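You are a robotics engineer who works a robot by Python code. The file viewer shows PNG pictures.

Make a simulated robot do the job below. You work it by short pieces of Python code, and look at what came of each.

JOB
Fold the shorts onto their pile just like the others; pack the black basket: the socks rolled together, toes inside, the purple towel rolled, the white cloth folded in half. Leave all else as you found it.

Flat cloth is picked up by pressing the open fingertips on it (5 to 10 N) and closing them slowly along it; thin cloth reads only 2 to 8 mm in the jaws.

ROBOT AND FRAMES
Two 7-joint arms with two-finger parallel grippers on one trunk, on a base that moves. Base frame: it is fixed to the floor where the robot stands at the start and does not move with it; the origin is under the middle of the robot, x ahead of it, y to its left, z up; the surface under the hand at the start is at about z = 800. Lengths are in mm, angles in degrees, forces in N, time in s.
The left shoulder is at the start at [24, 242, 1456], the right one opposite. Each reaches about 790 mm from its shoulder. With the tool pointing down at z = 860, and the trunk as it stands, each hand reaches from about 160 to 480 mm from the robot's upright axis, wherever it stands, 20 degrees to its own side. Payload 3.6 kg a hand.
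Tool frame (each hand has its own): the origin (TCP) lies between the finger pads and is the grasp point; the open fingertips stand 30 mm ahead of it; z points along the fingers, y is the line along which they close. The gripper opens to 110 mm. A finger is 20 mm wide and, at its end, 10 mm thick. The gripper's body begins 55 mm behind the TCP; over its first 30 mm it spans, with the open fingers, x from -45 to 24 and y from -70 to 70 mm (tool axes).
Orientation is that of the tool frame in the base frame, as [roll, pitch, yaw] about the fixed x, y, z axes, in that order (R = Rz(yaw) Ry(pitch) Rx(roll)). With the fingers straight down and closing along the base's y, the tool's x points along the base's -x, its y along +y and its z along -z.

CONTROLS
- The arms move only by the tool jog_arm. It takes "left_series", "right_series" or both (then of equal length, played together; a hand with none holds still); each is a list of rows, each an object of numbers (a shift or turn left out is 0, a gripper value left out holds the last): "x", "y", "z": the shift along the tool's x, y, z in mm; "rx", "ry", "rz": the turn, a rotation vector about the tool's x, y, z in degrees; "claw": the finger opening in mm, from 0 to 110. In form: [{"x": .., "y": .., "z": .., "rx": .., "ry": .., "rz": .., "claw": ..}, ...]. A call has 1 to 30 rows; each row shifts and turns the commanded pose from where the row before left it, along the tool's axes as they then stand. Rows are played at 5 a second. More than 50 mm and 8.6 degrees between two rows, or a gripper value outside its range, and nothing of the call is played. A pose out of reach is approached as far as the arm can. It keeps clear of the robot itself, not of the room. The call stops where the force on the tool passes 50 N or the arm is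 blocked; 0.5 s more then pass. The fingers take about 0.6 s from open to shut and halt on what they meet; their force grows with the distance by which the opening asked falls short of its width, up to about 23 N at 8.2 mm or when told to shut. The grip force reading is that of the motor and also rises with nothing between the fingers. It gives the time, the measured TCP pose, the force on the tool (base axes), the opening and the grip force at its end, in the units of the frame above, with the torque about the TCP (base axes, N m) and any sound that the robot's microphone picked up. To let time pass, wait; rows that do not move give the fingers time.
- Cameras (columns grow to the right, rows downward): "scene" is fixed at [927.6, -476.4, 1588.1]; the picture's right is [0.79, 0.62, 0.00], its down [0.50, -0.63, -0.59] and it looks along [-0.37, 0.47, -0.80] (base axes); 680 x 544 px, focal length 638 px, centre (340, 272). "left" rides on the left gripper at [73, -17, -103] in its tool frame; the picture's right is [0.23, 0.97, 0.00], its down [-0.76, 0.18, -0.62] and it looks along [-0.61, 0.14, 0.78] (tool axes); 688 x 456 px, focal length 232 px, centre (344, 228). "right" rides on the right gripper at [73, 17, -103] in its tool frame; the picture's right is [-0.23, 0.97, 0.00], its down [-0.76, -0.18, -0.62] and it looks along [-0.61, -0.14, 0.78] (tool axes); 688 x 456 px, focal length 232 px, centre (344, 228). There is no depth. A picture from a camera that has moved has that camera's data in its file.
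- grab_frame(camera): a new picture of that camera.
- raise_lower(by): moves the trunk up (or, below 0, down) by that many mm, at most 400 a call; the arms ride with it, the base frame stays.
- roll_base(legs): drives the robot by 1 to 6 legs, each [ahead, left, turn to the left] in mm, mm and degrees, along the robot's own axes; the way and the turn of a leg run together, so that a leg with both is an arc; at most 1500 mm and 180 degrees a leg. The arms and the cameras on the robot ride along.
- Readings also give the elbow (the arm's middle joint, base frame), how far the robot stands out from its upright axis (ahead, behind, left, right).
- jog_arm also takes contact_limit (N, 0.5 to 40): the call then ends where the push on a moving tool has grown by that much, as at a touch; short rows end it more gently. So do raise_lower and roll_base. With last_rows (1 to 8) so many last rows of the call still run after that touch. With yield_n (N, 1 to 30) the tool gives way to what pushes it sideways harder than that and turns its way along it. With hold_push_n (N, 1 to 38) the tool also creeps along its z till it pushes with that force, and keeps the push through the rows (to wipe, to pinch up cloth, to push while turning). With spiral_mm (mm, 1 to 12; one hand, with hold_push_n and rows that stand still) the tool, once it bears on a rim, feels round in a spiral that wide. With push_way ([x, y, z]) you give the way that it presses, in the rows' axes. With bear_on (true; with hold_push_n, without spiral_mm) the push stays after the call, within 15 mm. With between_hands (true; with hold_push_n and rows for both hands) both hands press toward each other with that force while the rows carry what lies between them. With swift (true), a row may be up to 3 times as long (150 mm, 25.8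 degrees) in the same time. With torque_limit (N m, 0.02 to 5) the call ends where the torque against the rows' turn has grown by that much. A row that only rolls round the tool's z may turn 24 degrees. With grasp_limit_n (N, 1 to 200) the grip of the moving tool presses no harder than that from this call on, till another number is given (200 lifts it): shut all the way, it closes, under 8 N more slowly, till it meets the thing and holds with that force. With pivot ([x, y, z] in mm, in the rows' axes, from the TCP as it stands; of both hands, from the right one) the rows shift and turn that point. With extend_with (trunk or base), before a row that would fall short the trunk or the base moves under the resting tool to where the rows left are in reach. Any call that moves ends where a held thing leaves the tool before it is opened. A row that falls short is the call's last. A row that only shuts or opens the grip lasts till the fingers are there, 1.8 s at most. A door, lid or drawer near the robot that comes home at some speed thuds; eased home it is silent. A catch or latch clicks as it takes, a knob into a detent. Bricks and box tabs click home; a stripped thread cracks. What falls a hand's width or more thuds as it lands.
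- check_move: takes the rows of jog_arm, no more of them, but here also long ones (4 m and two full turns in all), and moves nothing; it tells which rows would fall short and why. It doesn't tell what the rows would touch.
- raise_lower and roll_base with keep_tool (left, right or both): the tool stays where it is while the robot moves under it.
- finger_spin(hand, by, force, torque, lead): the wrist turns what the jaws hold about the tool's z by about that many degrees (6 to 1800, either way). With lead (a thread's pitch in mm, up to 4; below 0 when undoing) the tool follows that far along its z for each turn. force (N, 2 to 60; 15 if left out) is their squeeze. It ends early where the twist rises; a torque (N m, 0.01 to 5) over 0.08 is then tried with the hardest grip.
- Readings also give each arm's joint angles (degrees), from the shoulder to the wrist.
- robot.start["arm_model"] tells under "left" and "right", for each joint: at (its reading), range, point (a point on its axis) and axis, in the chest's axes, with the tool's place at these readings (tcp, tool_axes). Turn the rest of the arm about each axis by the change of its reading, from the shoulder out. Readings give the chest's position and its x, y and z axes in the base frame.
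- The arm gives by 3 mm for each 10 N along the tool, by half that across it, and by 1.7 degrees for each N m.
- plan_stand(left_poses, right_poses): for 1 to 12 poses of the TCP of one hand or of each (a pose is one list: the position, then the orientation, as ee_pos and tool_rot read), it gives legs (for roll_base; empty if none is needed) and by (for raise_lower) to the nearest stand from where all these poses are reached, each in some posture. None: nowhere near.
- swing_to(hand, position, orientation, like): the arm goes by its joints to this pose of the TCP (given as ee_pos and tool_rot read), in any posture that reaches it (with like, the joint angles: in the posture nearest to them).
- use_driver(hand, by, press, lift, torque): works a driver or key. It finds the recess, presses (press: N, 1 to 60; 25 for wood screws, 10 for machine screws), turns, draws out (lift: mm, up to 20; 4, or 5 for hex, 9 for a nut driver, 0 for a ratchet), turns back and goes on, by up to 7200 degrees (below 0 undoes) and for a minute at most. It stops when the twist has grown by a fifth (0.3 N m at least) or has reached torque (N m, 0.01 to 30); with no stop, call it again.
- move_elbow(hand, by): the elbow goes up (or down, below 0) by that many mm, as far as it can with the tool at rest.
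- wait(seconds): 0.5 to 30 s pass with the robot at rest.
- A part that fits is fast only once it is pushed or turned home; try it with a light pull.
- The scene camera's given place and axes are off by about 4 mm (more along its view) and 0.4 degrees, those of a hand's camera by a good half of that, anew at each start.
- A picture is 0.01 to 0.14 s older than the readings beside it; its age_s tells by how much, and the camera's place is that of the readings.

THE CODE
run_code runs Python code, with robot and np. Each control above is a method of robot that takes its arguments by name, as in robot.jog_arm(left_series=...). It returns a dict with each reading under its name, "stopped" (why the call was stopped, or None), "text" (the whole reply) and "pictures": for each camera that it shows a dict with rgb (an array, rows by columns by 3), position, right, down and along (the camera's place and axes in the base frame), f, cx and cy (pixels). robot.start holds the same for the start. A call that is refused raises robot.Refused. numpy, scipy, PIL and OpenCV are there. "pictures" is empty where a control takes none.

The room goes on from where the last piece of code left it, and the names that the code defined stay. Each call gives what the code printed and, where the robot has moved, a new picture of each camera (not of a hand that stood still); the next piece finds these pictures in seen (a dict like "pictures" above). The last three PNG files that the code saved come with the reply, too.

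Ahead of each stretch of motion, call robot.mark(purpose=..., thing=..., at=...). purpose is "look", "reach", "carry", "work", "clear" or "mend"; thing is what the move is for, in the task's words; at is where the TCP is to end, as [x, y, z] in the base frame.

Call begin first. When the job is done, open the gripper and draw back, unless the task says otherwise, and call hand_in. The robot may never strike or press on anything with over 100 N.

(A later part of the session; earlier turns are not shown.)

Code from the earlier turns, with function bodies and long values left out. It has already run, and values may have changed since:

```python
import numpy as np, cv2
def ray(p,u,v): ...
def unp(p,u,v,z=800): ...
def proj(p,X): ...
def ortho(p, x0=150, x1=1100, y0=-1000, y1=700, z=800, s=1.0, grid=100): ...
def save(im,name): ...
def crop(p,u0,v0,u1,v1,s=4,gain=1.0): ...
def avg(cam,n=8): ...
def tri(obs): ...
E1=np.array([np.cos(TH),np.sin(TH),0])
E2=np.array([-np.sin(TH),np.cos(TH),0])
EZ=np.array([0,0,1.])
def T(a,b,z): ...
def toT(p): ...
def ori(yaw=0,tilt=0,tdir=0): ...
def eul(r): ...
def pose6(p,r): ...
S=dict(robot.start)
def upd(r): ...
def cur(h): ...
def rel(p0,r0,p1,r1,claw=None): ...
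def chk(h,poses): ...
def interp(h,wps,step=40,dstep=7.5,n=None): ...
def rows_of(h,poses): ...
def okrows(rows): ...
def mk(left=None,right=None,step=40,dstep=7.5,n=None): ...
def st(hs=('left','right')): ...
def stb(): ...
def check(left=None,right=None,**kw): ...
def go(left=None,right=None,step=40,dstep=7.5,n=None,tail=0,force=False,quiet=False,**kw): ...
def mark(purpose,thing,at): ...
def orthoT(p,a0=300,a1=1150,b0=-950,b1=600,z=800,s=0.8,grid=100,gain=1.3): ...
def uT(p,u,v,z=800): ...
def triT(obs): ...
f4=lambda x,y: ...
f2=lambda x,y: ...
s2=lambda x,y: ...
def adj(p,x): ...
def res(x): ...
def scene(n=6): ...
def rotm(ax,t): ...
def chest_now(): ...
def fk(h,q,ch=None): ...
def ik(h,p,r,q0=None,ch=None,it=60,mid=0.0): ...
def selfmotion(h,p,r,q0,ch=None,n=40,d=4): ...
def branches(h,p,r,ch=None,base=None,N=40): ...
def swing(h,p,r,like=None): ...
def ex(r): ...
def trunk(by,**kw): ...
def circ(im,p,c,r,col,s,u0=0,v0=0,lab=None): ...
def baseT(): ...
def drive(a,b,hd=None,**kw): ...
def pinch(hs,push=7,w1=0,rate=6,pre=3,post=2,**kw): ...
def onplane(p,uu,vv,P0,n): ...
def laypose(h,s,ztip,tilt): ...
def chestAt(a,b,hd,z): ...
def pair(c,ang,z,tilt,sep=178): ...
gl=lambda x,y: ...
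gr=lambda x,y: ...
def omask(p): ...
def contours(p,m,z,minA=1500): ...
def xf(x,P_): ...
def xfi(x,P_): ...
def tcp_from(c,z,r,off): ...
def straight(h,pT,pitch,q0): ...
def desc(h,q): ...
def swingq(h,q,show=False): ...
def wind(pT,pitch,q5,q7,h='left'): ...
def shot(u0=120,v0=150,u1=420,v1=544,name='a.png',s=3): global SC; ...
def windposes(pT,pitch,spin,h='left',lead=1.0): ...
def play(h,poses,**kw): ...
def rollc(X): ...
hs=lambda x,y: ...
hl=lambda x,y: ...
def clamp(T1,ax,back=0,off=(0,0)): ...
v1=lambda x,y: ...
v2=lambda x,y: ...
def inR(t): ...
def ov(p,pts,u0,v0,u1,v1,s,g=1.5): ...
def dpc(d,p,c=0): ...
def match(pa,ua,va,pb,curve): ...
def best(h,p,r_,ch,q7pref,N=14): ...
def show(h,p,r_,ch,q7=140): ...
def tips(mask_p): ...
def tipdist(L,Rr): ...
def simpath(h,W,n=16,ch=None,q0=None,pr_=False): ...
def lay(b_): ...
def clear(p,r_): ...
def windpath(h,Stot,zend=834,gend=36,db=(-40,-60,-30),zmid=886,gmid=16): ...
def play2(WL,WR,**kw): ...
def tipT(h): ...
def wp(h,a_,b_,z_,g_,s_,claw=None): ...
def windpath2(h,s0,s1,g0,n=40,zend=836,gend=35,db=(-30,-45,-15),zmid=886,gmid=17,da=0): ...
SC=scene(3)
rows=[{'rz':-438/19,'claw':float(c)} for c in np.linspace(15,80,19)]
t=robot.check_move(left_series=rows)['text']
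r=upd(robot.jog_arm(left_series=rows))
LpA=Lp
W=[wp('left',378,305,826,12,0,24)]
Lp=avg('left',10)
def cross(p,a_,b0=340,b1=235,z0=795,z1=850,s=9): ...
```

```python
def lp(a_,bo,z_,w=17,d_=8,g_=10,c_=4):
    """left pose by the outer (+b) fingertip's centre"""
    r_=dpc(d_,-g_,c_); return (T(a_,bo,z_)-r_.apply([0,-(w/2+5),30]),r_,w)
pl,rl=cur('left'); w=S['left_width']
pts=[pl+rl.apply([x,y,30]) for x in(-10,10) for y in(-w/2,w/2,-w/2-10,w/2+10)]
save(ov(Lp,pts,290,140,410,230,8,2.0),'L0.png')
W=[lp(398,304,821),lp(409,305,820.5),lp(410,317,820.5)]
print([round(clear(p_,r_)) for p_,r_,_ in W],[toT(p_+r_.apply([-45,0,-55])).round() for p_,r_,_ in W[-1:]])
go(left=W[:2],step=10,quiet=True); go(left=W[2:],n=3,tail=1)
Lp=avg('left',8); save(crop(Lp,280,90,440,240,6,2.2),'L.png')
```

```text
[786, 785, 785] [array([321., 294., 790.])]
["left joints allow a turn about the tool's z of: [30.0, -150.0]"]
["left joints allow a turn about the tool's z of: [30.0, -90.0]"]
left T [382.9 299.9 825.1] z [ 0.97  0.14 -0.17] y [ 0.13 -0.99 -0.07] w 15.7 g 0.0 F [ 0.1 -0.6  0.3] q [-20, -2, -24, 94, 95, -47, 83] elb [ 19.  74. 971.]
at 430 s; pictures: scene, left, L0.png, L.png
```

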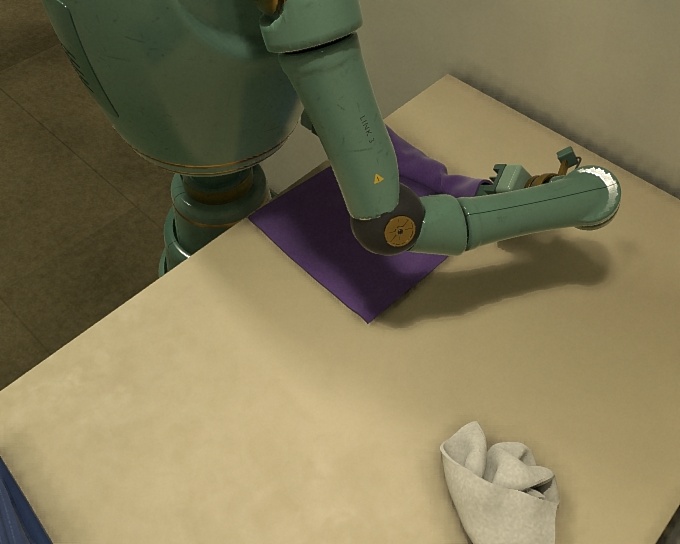

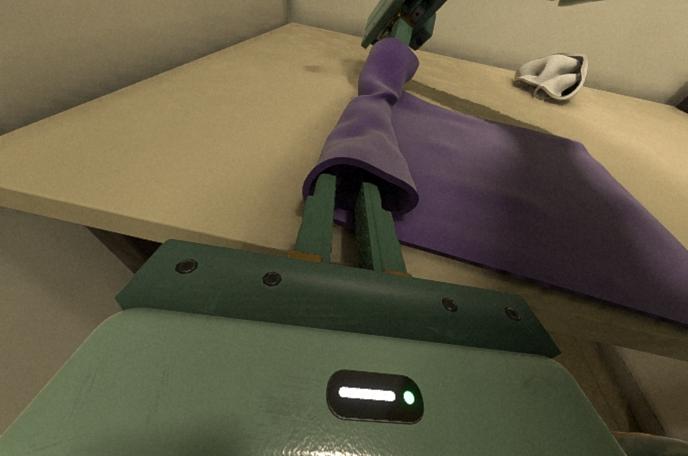

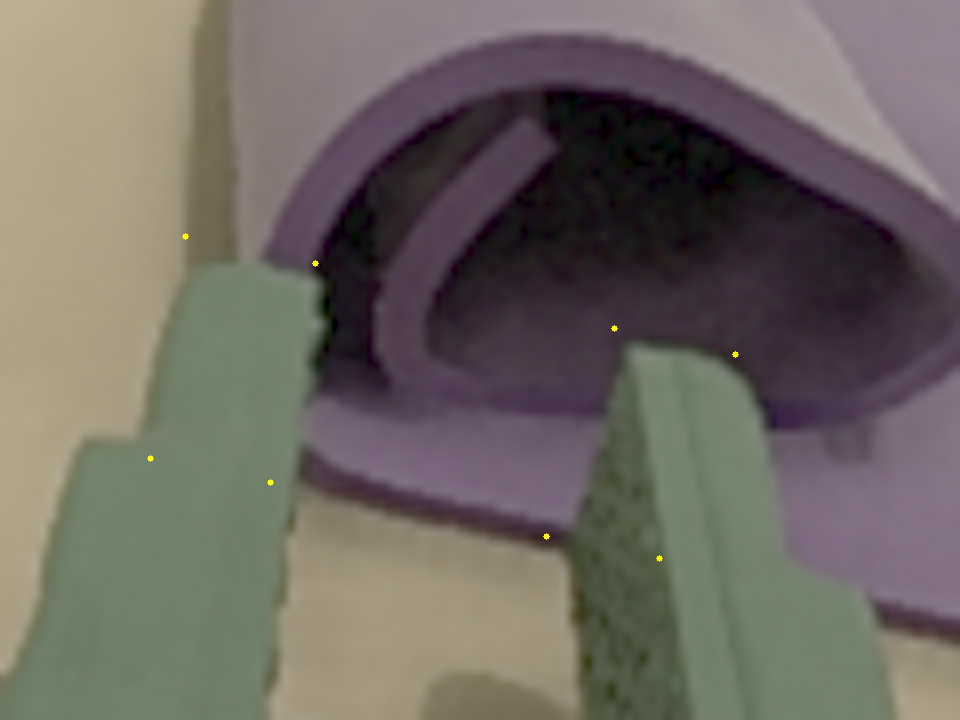

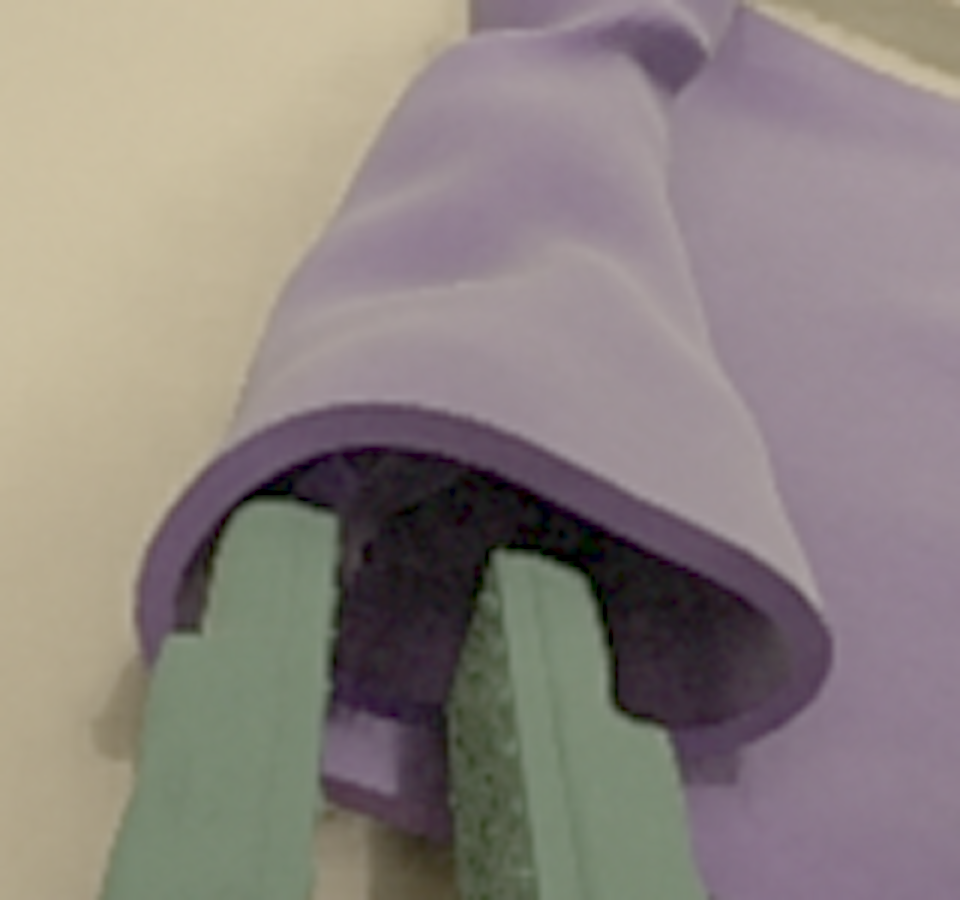

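```python
fs=[robot.grab_frame(camera='left')['pictures']['left']['rgb'].astype('f4') for i in range(40)]
im=np.mean(fs,0)[145:235,295:425]; im=cv2.resize(im,None,fx=9,fy=9,interpolation=cv2.INTER_CUBIC)
save(np.clip(255*(np.clip(im,0,255)/70)**0.6,0,255).astype('u1'),'L.png')
```

```text
at 430 s; pictures: L.png
```

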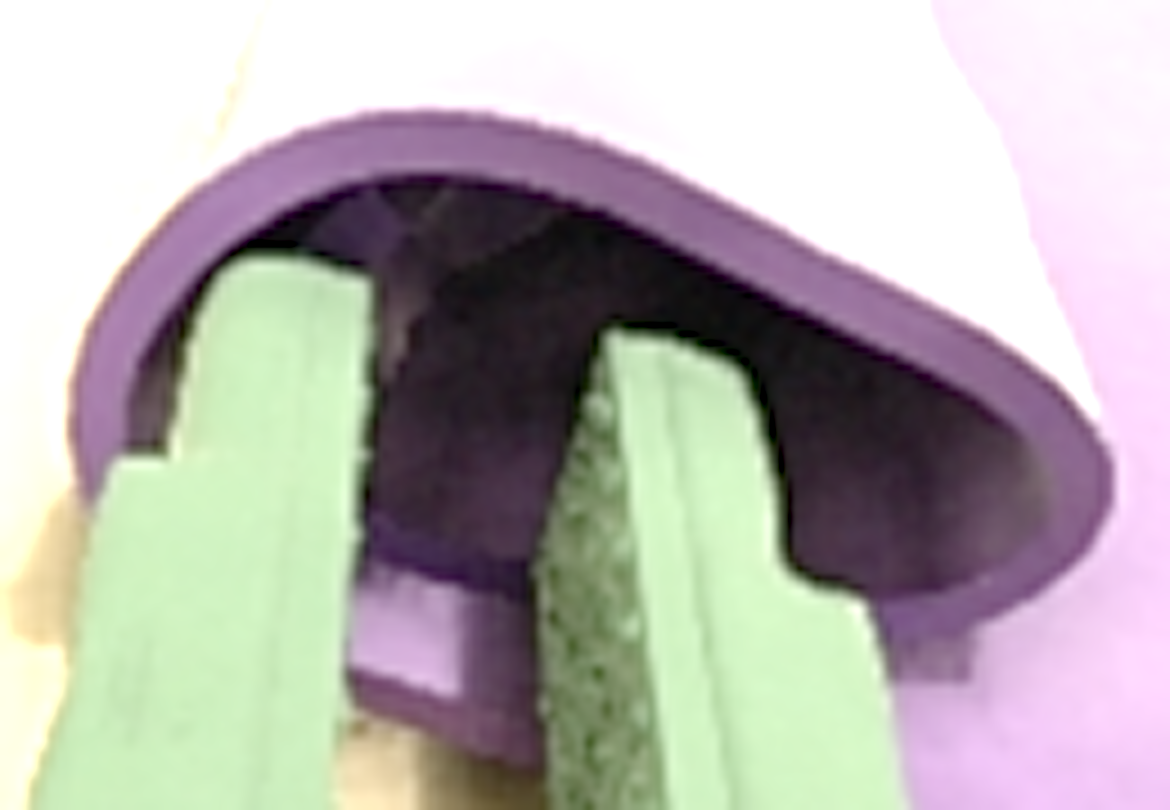

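```python
mark('mend','purple towel',lp(405,319,820.5)[0])
go(left=[lp(405,317.5,820.5)[:2],lp(404,320,820.5)[:2]],n=3,tail=2)
def enh(cam,u0,v0,u1,v1,s,top=90,n=20):
    fs=[robot.grab_frame(camera=cam)['pictures'][cam]['rgb'].astype('f4') for i in range(n)]
    im=cv2.resize(np.mean(fs,0)[v0:v1,u0:u1],None,fx=s,fy=s,interpolation=cv2.INTER_CUBIC)
    return np.clip(255*(np.clip(im,0,255)/top)**0.6,0,255).astype('u1')
save(enh('left',295,145,425,235,9),'L.png')
```

```text
["left joints allow a turn about the tool's z of: [50.0, -90.0]"]
left T [376.1 302.4 824.1] z [ 0.98  0.13 -0.17] y [ 0.12 -0.99 -0.07] w 15.7 g 0.0 F [ 0.7 -0.4  0.1] q [-20, -1, -24, 95, 96, -48, 84] elb [ 14.  78. 970.]
at 431 s; pictures: scene, left, L.png
```

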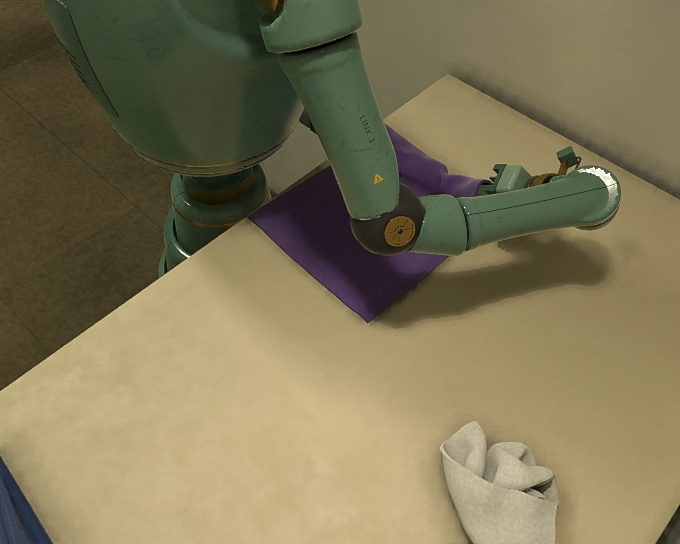

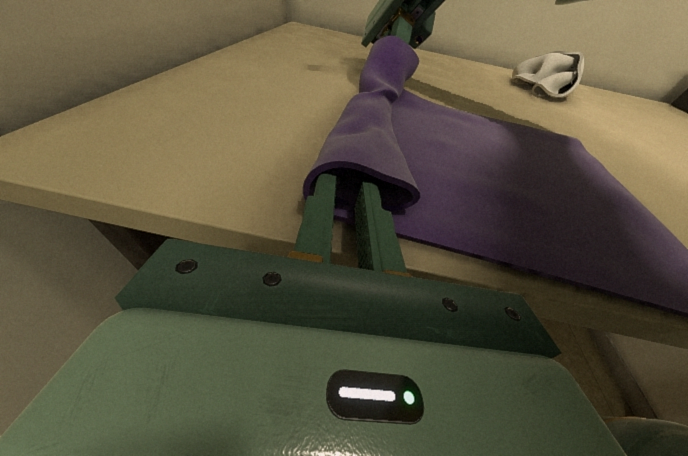

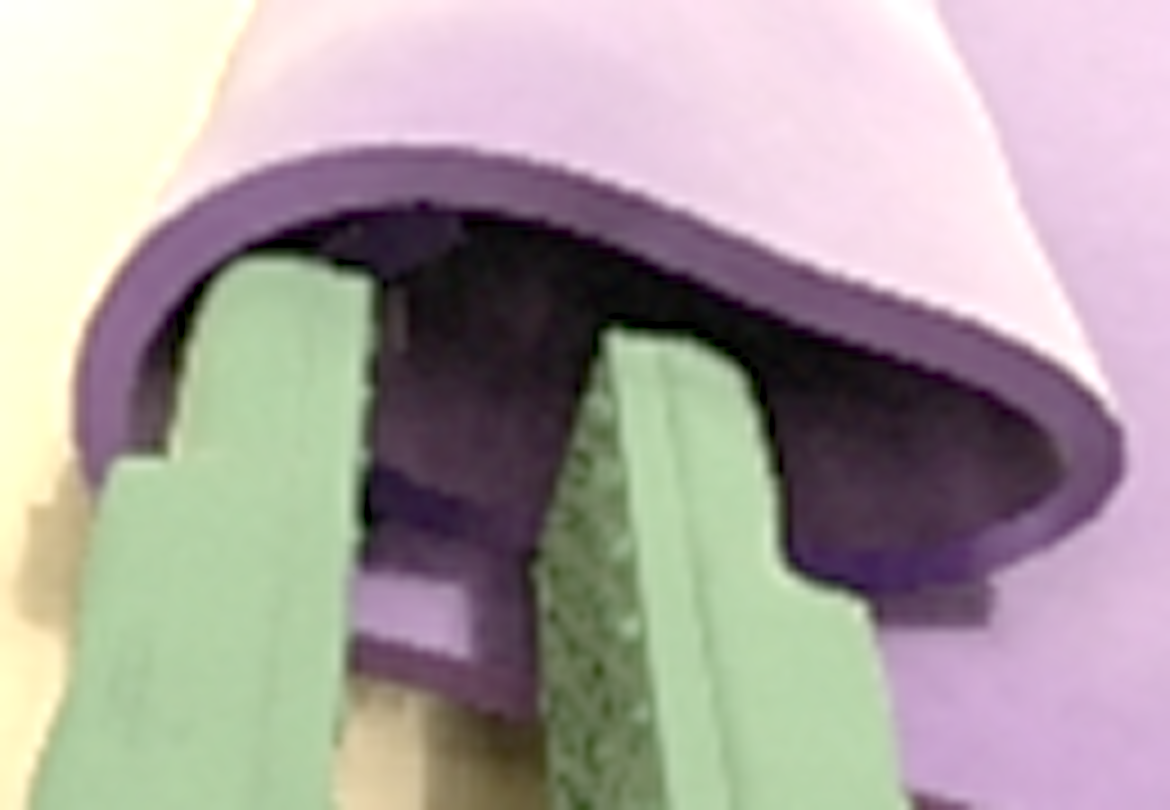

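```python
go(left=[lp(392,316,821.5),lp(382,335,823,w=32,d_=4,c_=0)],step=10,tail=1)
Lp=avg('left',8); save(crop(Lp,270,70,450,240,6,2.2),'L.png'); save(cross(Lp,408,350,245),'X.png')
```

```text
["left joints allow a turn about the tool's z of: [130.0, -130.0]"]
left T [353.3 312.6 828.6] z [ 0.98  0.07 -0.17] y [ 0.07 -1.   -0.  ] w 31.9 g 0.1 F [-0.1 -0.4  0.4] q [-17, 5, -24, 97, 100, -52, 92] elb [-12.  96. 966.]
at 432 s; pictures: scene, left, L.png, X.png
```

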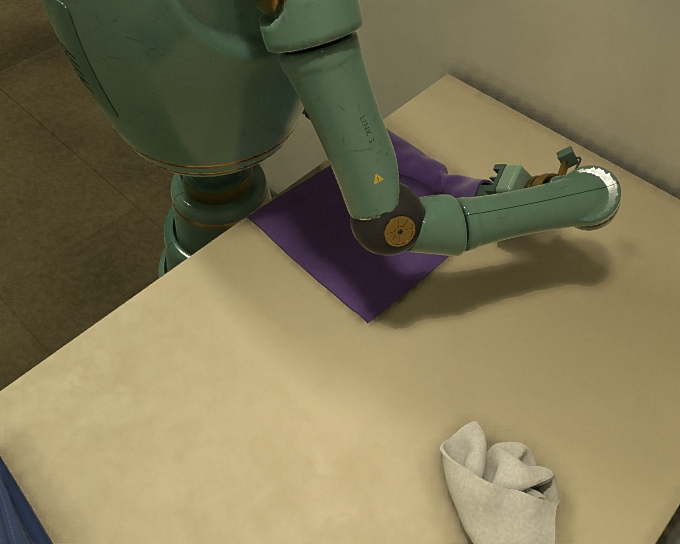

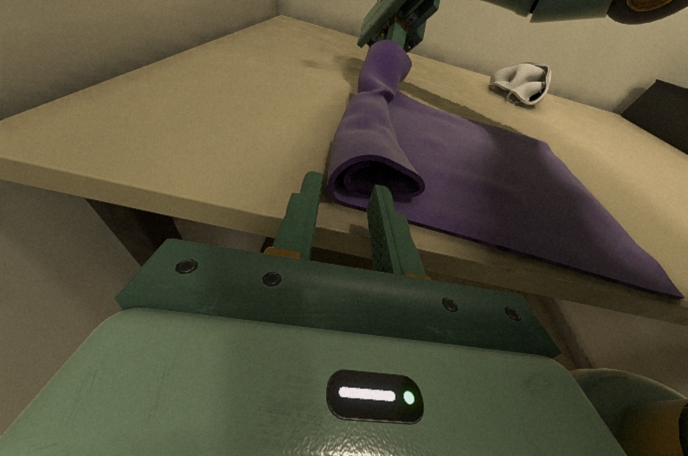

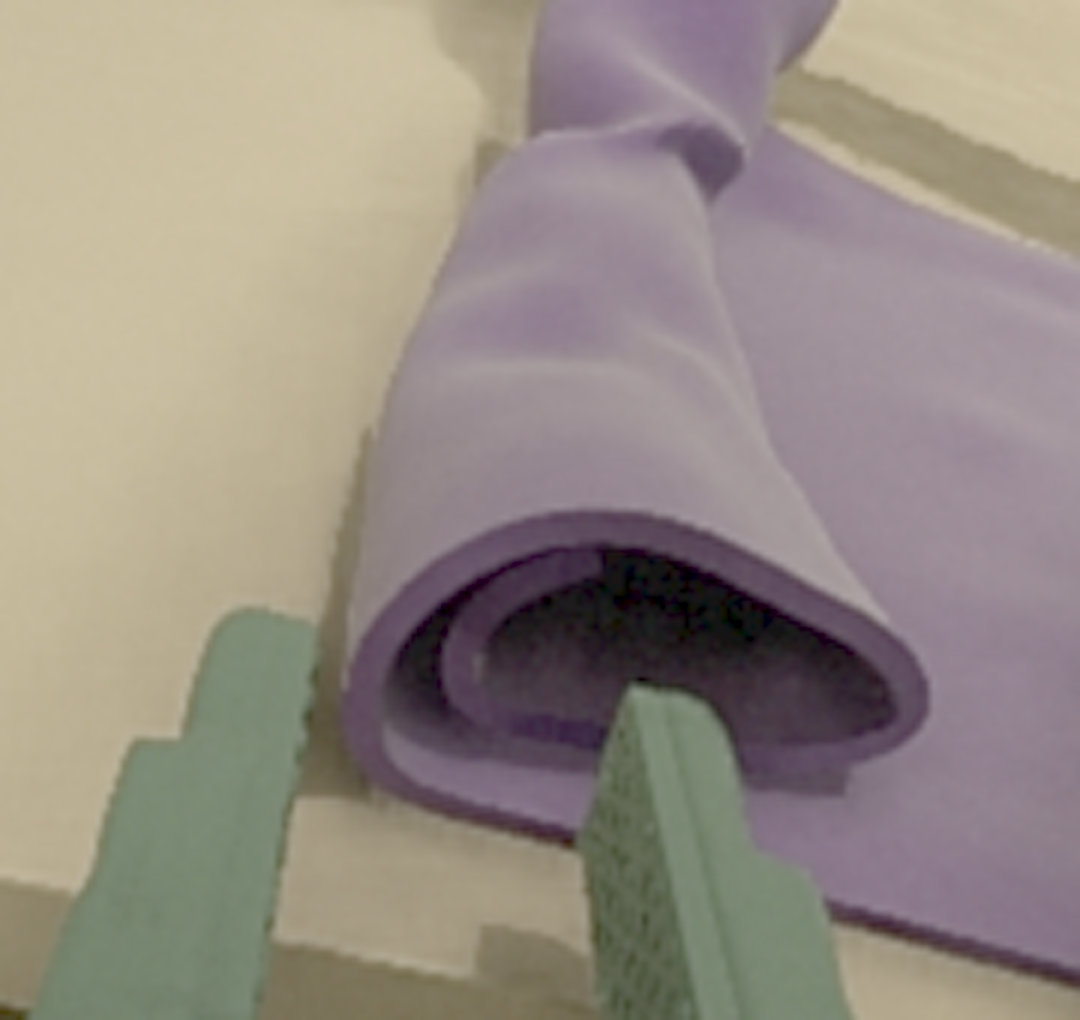

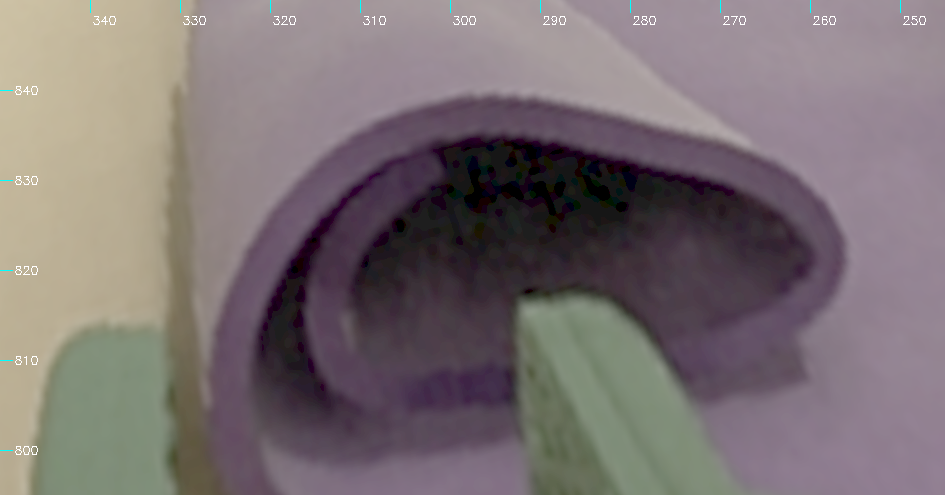

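```python
W=[lp(398,342,821.5,w=40,d_=3,g_=8,c_=0),lp(430,343,821,w=40,d_=3,g_=9,c_=0)]
mark('reach','purple towel',W[-1][0])
go(left=W,step=9,tail=1)
Lp=avg('left',8); save(crop(Lp,270,90,450,260,6,2.2),'L.png')
```

```text
["left joints allow a turn about the tool's z of: [10.0, -130.0]"]
left T [402.8 316.7 825.9] z [ 0.99  0.05 -0.15] y [ 0.05 -1.   -0.  ] w 39.8 g 0.1 F [ 0.  -0.2  0.2] q [-13, -2, -26, 89, 98, -51, 90] elb [ 30. 111. 960.]
at 434 s; pictures: scene, left, L.png
```

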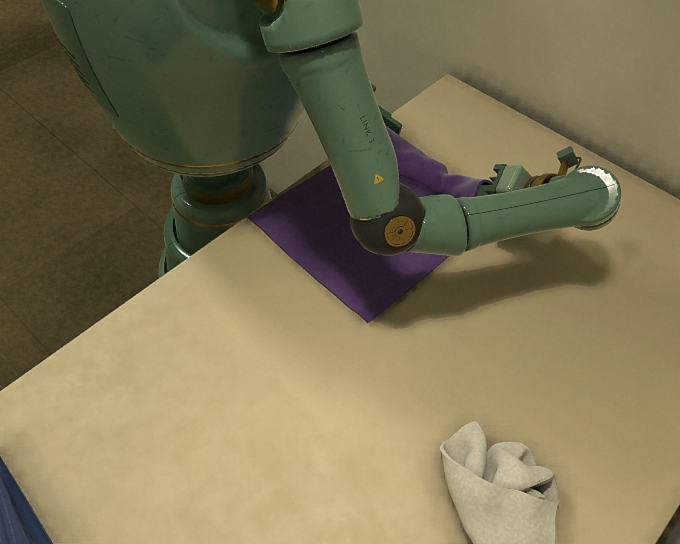

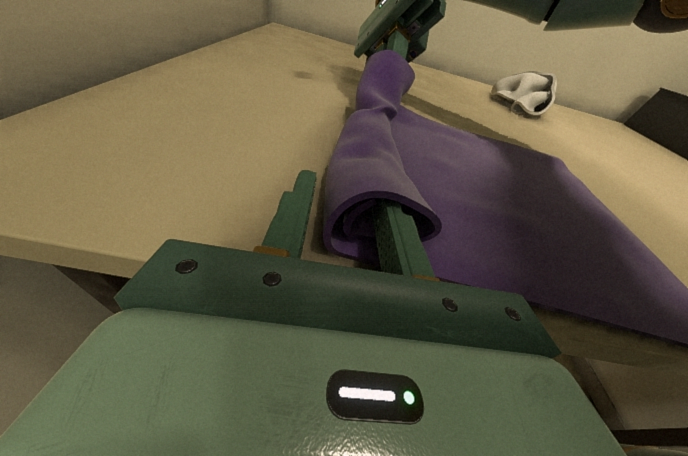

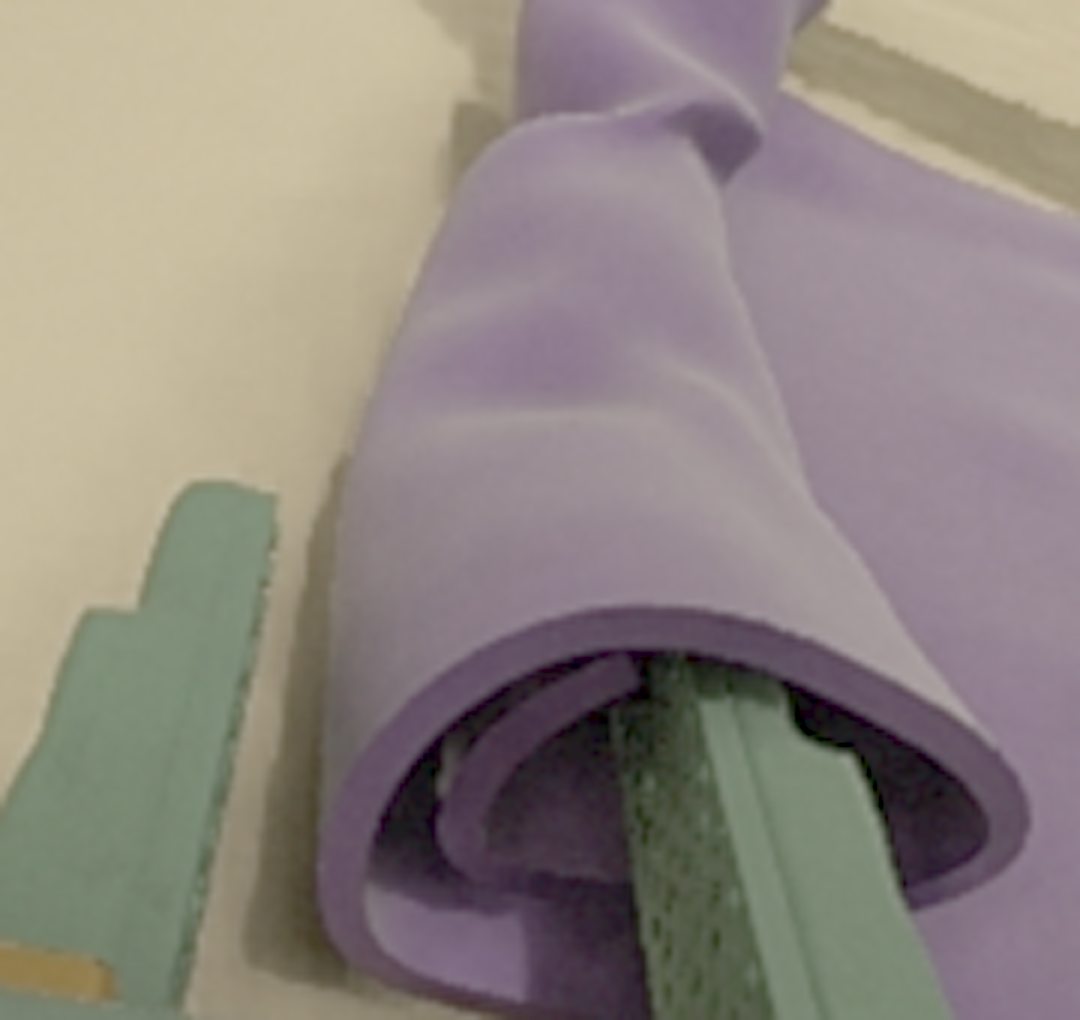

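```python
W=[lp(443,343,820.5,w=40,d_=2,g_=17,c_=0),lp(456,343,820,w=40,d_=0,g_=22,c_=0)]
print([round(clear(p_,r_)) for p_,r_,_ in W])
go(left=W,step=9,quiet=True)
r=upd(robot.jog_arm(left_series=[{'claw':28},{'claw':15},{'claw':0},{'x':0}])); st(['left'])
tr=tipT('right')
mark('clear','purple towel',wp('right',700,tr[1],868,32,280)[0])
go(right=[wp('right',tr[0],tr[1],833,35,284)],n=2,quiet=True)
r=upd(robot.jog_arm(right_series=[{'claw':14},{'x':0}])); ex(r)
W=[wp('right',tr[0]+6,tr[1],835,35,280),wp('right',tr[0]+40,tr[1],847,33,280),wp('right',700,tr[1],866,31,280)]
go(right=W,step=14)
Rp0=avg('right',3); save(crop(Rp0,150,0,550,280,2.5,1.9),'R0.png')
rows=[{'rz':280/12,'claw':float(c)} for c in np.linspace(17,45,12)]
r=upd(robot.jog_arm(right_series=rows)); ex(r); st(['left','right'])
RpA=avg('right',6); save(crop(RpA,240,0,480,260,4,2.1),'R.png'); save(orthoT(RpA,380,720,200,420,818,3,50),'OR.png')
```

```text
[802, 810]
["left joints allow a turn about the tool's z of: [360.0, 0.0]"]
left T [427.3 317.6 831.3] z [ 0.93 -0.   -0.38] y [ 0. -1.  0.] w 5.8 g 21.8 F [ 0.4 -0.2  0.7] q [-8, -2, -33, 96, 68, -52, 121] elb [ 36. 130. 956.]
["right joints allow a turn about the tool's z of: [360.0, -30.0]"]
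["right joints allow a turn about the tool's z of: [360.0, -30.0]"]
right T [720.9 298.2 878.5] z [-0.86 -0.   -0.52] y [ 0.51  0.18 -0.84] w 13.8 g 0.0 F [-1.  -0.1  0.7] q [17, 41, 0, 62, 153, -149, -156] elb [ 711.   75. 1042.]
left T [427.6 317.8 831.1] z [ 0.93 -0.   -0.38] y [ 0. -1.  0.] w 5.8 g 21.3 F [ 0.5 -0.3  0.6] q [-8, -2, -33, 96, 68, -52, 121] elb [ 36. 130. 956.]
right T [720.1 298.  878.1] z [-0.86 -0.   -0.52] y [ 0.  1. -0.] w 45.8 g 0.1 F [-0.9 -0.1  0.7] q [34, 62, -54, 63, 165, -109, 90] elb [ 771.   75. 1125.]
at 444 s; pictures: scene, right, left, R0.png, R.png, OR.png
```

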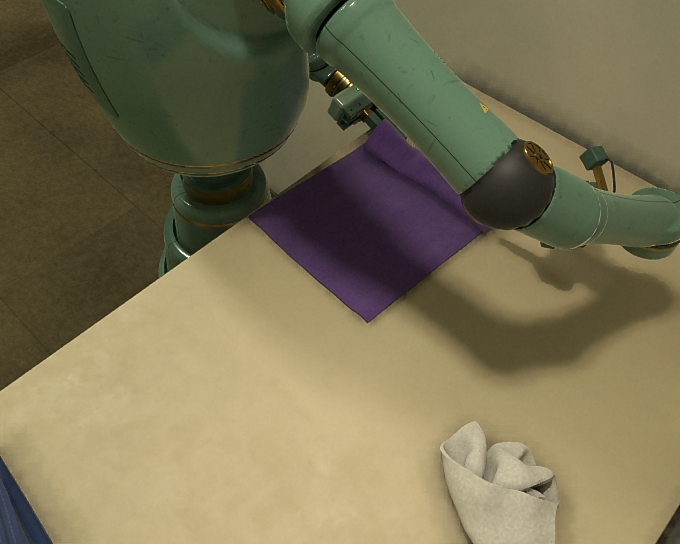

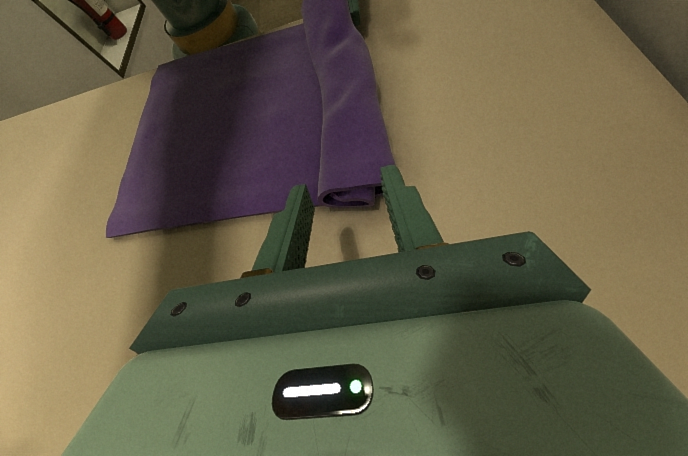

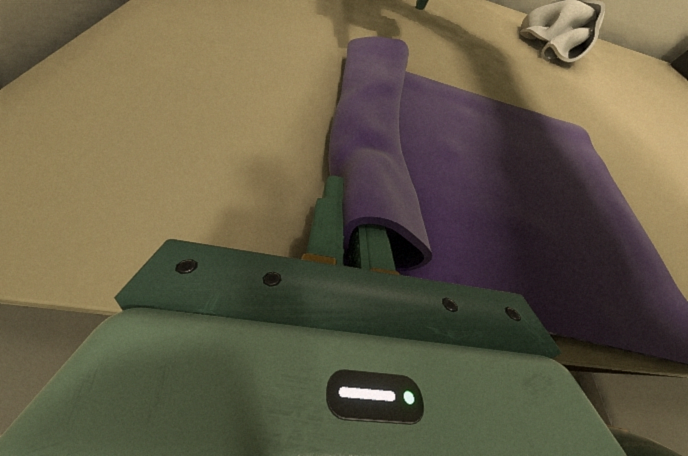

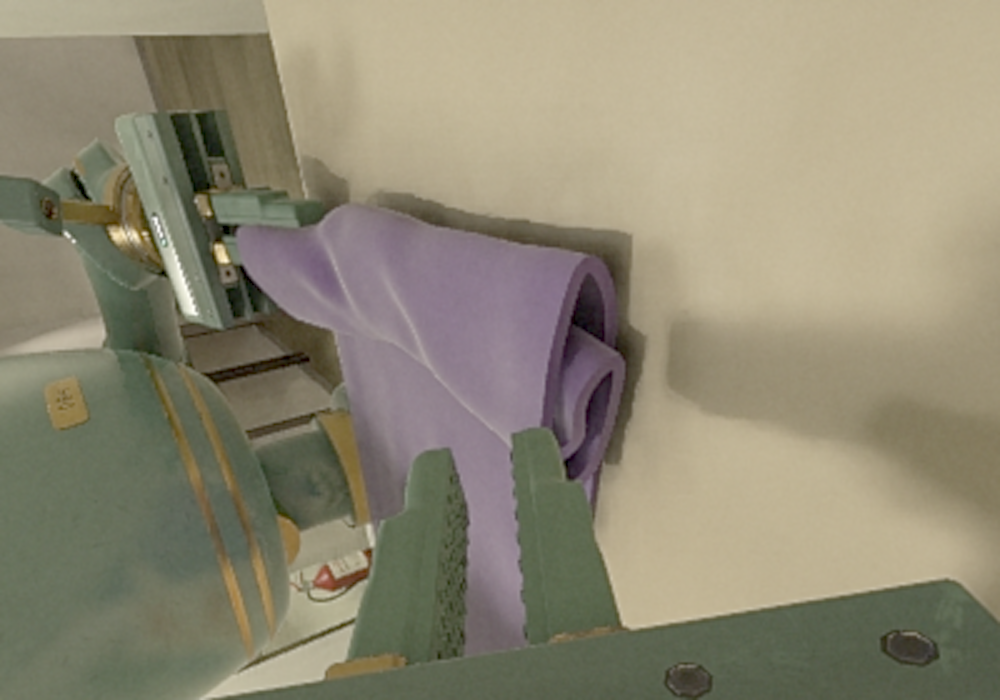

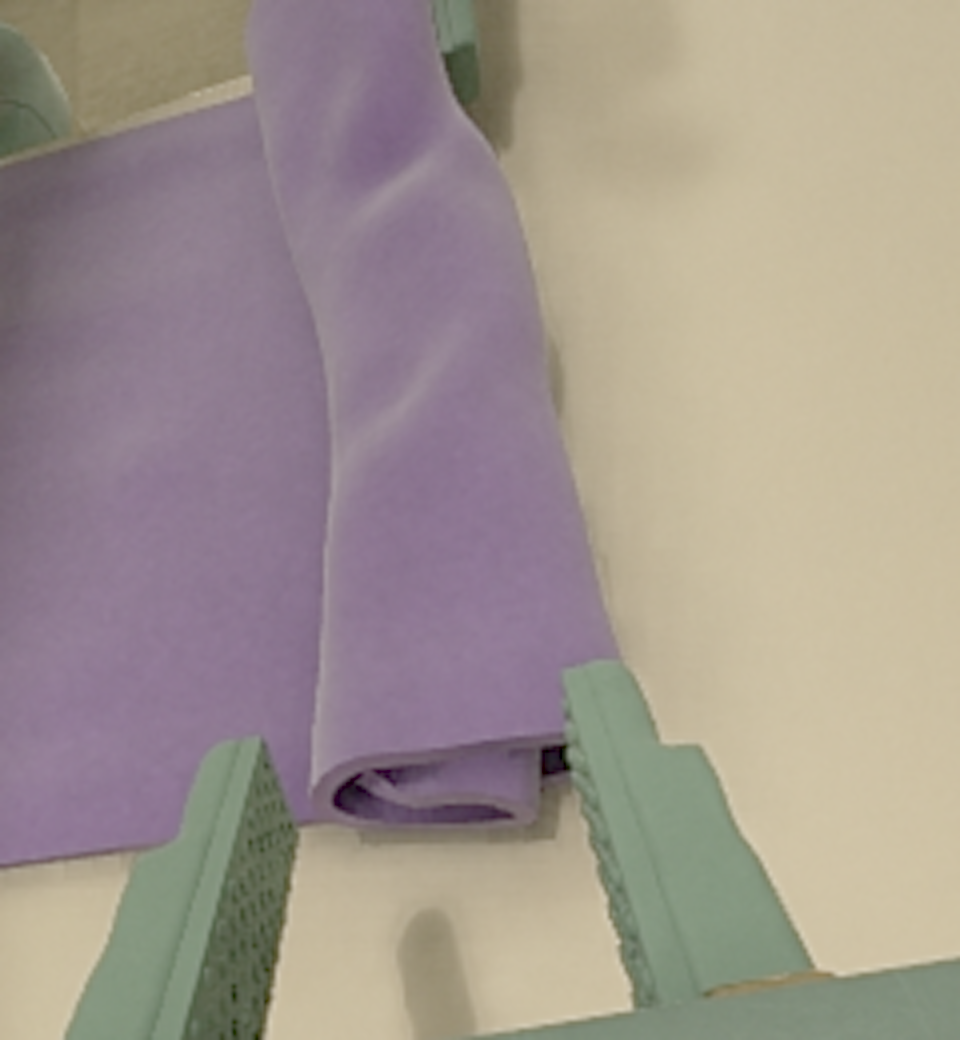

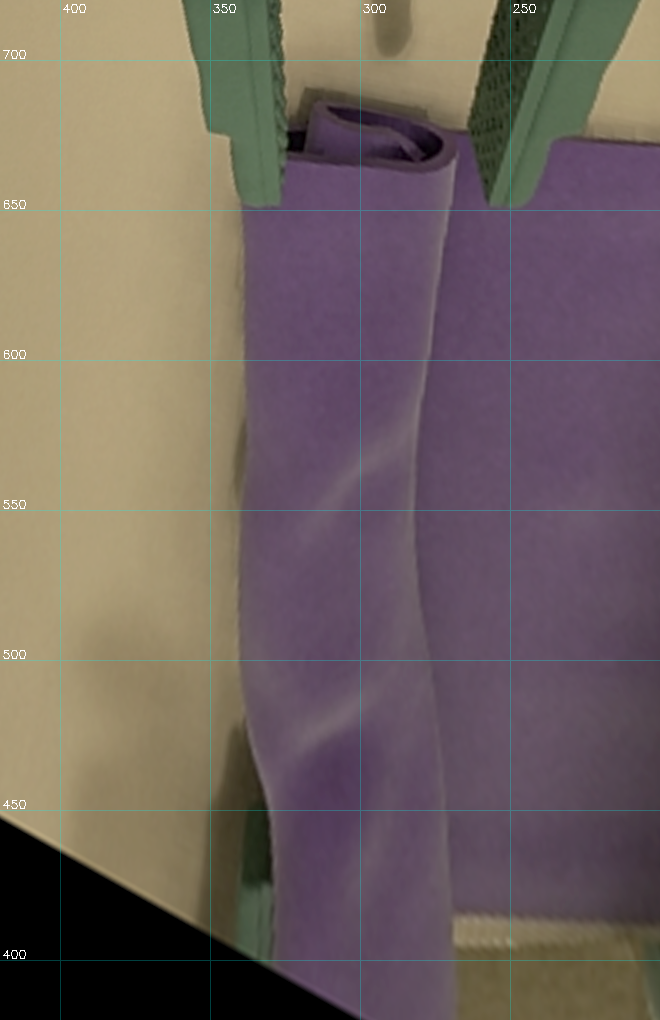

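```python
zt=832-12
mark('reach','purple towel',wp('right',631,304,zt,30,0)[0])
go(right=[wp('right',664,304,856,30,0,86),wp('right',631,304,zt+8,30,0,86)],step=22,quiet=True)
go(right=[wp('right',631,304,zt,30,0,86)],n=2,contact_limit=5,quiet=True)
mark('work','purple towel',wp('right',631,313,zt,30,0)[0])
Ws=[wp('right',631,304+9*f,zt,30,0,max(0,86*(1-f))) for f in np.linspace(0,1,11)[1:]]
r=upd(robot.jog_arm(right_series=rows_of('right',Ws)+[{'x':0}]*2)); ex(r); st(['left','right'])
Rp=avg('right',4); Lp=avg('left',3); save(crop(Rp,200,0,500,280,3.5,1.9),'R.png'); save(crop(Lp,250,0,550,280,3,1.9),'L.png')
```

```text
["right joints allow a turn about the tool's z of: [90.0, -310.0]"]
["right joints allow a turn about the tool's z of: [90.0, -310.0]"]
left T [427.7 317.8 831.1] z [ 0.93 -0.   -0.38] y [ 0. -1.  0.] w 5.8 g 20.8 F [ 0.4 -0.1  0.7] q [-8, -2, -33, 96, 68, -52, 121] elb [ 36. 130. 956.]
right T [651.8 313.4 832.3] z [-0.86  0.   -0.51] y [ 0.  1. -0.] w 16.6 g 17.7 F [-1.2 -0.2  1.1] q [28, 55, -52, 67, 155, -98, 88] elb [ 751.   82. 1090.]
at 450 s; pictures: scene, right, R.png, L.png
```

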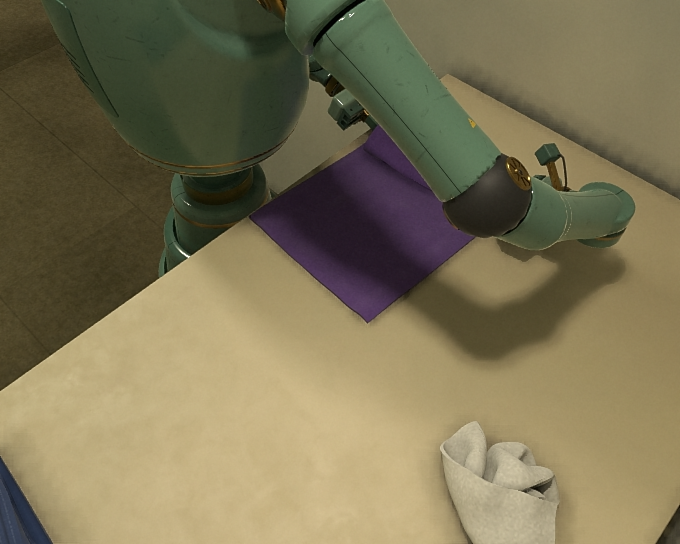

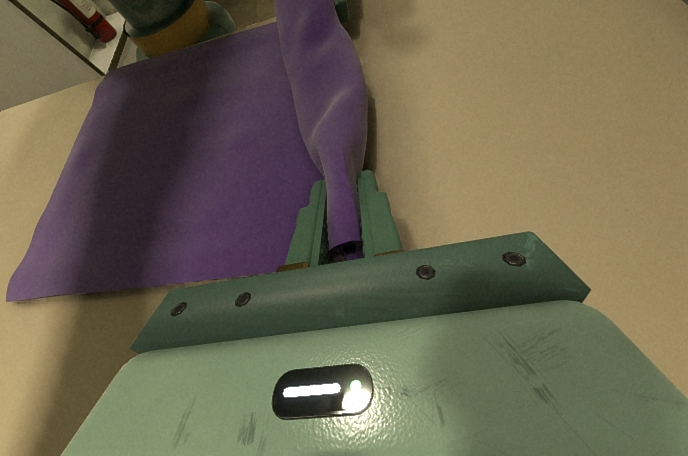

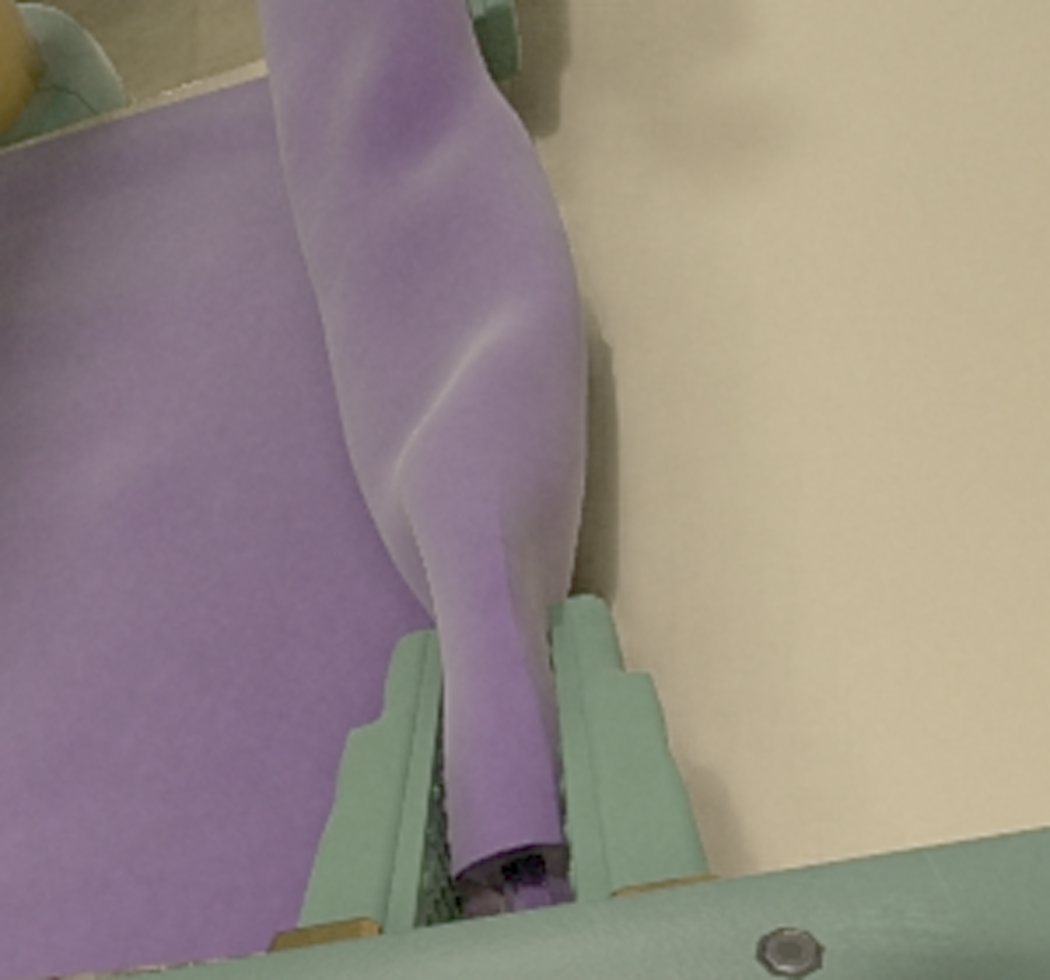

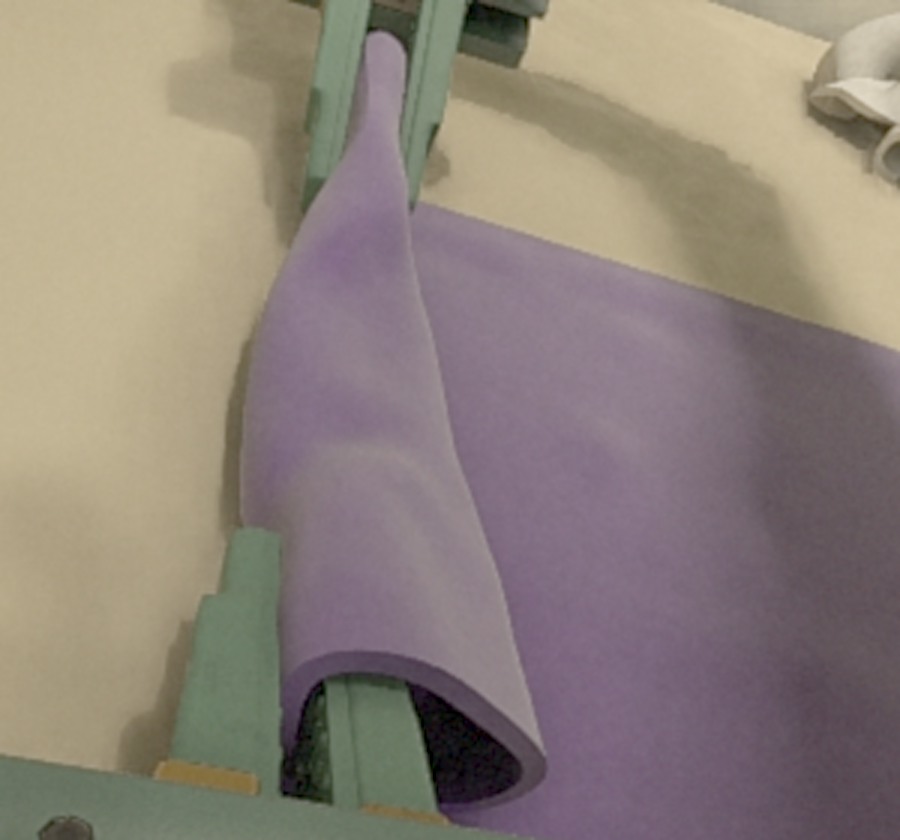

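```python
WL=windpath2('left',0,315,22,zend=842,gend=32,db=(-32,-50,-24),zmid=888,gmid=15); WR=windpath2('right',0,303,30,zend=842,gend=33,db=(-28,-46,-20),zmid=888,gmid=16,da=-3)
t=robot.check_move(left_series=rows_of('left',WL[1::2]),right_series=rows_of('right',WR[1::2]))['text']
print(okrows(rows_of('left',WL)),okrows(rows_of('right',WR)),[round(clear(p_,r_)) for p_,r_,_ in WL],round(min(clear(p_,r_) for p_,r_,_ in WR)),t[:250])
assert 'every row' in t
mark('work','purple towel',WR[-1][0])
play2(WL,WR)
SC=scene(3); Lp=avg('left',3); Rp=avg('right',3)
save(crop(Lp,150,0,550,280,2.5,1.9),'L.png'); save(crop(Rp,150,0,550,280,2.5,1.9),'R.png'); save(orthoT(SC,330,800,-50,450,803,1.6,50),'O.png')
```

```text
True True [809, 809, 809, 810, 814, 819, 824, 826, 828, 832, 836, 837, 835, 835, 836, 831, 825, 820, 817, 816, 816, 819, 822, 818, 816, 816, 818, 821, 827, 834, 835, 834, 832, 831, 825, 819, 815, 813, 813, 813] 817 right hand would fall short: row 4, 5, 6, 7, 8, 9, 10, 11, 12, 13, 14, 15, 16 (row 4: joint 5 at its end (1 is at the shoulder); short by 6.0 mm and 7.0 degrees; another posture of the arm reaches the last pose; with extend_with the robot looks for a
Traceback (most recent call last):
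  File "code143", line 4, in <module>
    assert 'every row' in t
           ^^^^^^^^^^^^^^^^
AssertionError
at 450 s; pictures: scene
```

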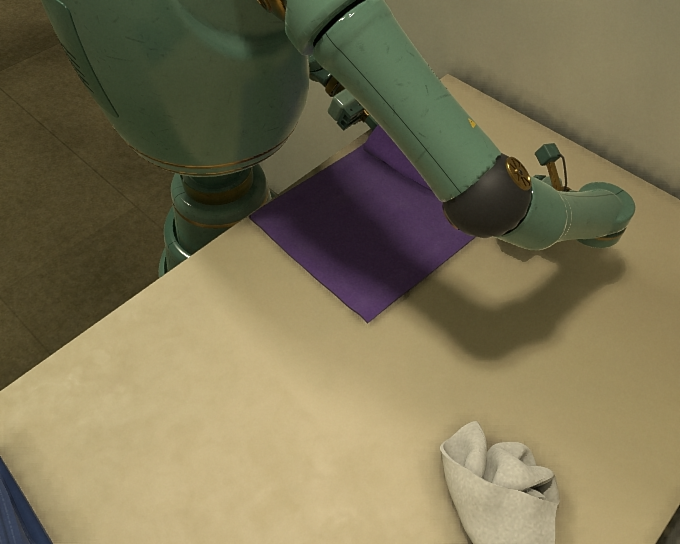

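```python
for g_,zm in ((18,886),(20,884),(22,882),(25,880)):
    WL=windpath2('left',0,315,22,zend=842,gend=32,db=(-28,-44,-20),zmid=zm,gmid=17); WR=windpath2('right',0,303,30,zend=842,gend=34,db=(-24,-40,-16),zmid=zm,gmid=g_,da=-3)
    t=robot.check_move(left_series=rows_of('left',WL[1::2]),right_series=rows_of('right',WR[1::2]))['text']
    t2=robot.check_move(left_series=rows_of('left',WL[:30]),right_series=rows_of('right',WR[:30]))['text']
    print(g_,round(min(clear(p_,r_) for p_,r_,_ in WL)),round(min(clear(p_,r_) for p_,r_,_ in WR)),t[:120],t2[:120])
    if 'every row' in t and 'every row' in t2: break
assert 'every row' in t and 'every row' in t2
mark('work','purple towel',WR[-1][0])
play2(WL,WR)
SC=scene(3); Lp=avg('left',3); Rp=avg('right',3)
save(crop(Lp,150,0,550,280,2.5,1.9),'L.png'); save(crop(Rp,150,0,550,280,2.5,1.9),'R.png'); save(orthoT(SC,330,800,-50,450,803,1.6,50),'O.png')
```

```text
18 810 819 every row is in reach every row is in reach
left T [429.2 298.  851.8] z [ 0.85  0.01 -0.53] y [ 0.38 -0.71  0.6 ] w 5.4 g 20.9 F [ 0.7 -0.4  0.6] q [54, 17, -112, 105, -5, -37, -59] elb [  24.  415. 1054.]
right T [647.6 297.1 856.5] z [-0.83 -0.   -0.56] y [ 0.46  0.55 -0.69] w 12.4 g 16.3 F [-1.5 -0.2  0.6] q [8, 28, 11, 80, 142, -151, -169] elb [650.  56. 994.]
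at 459 s; pictures: scene, right, left, L.png, R.png, O.png
```

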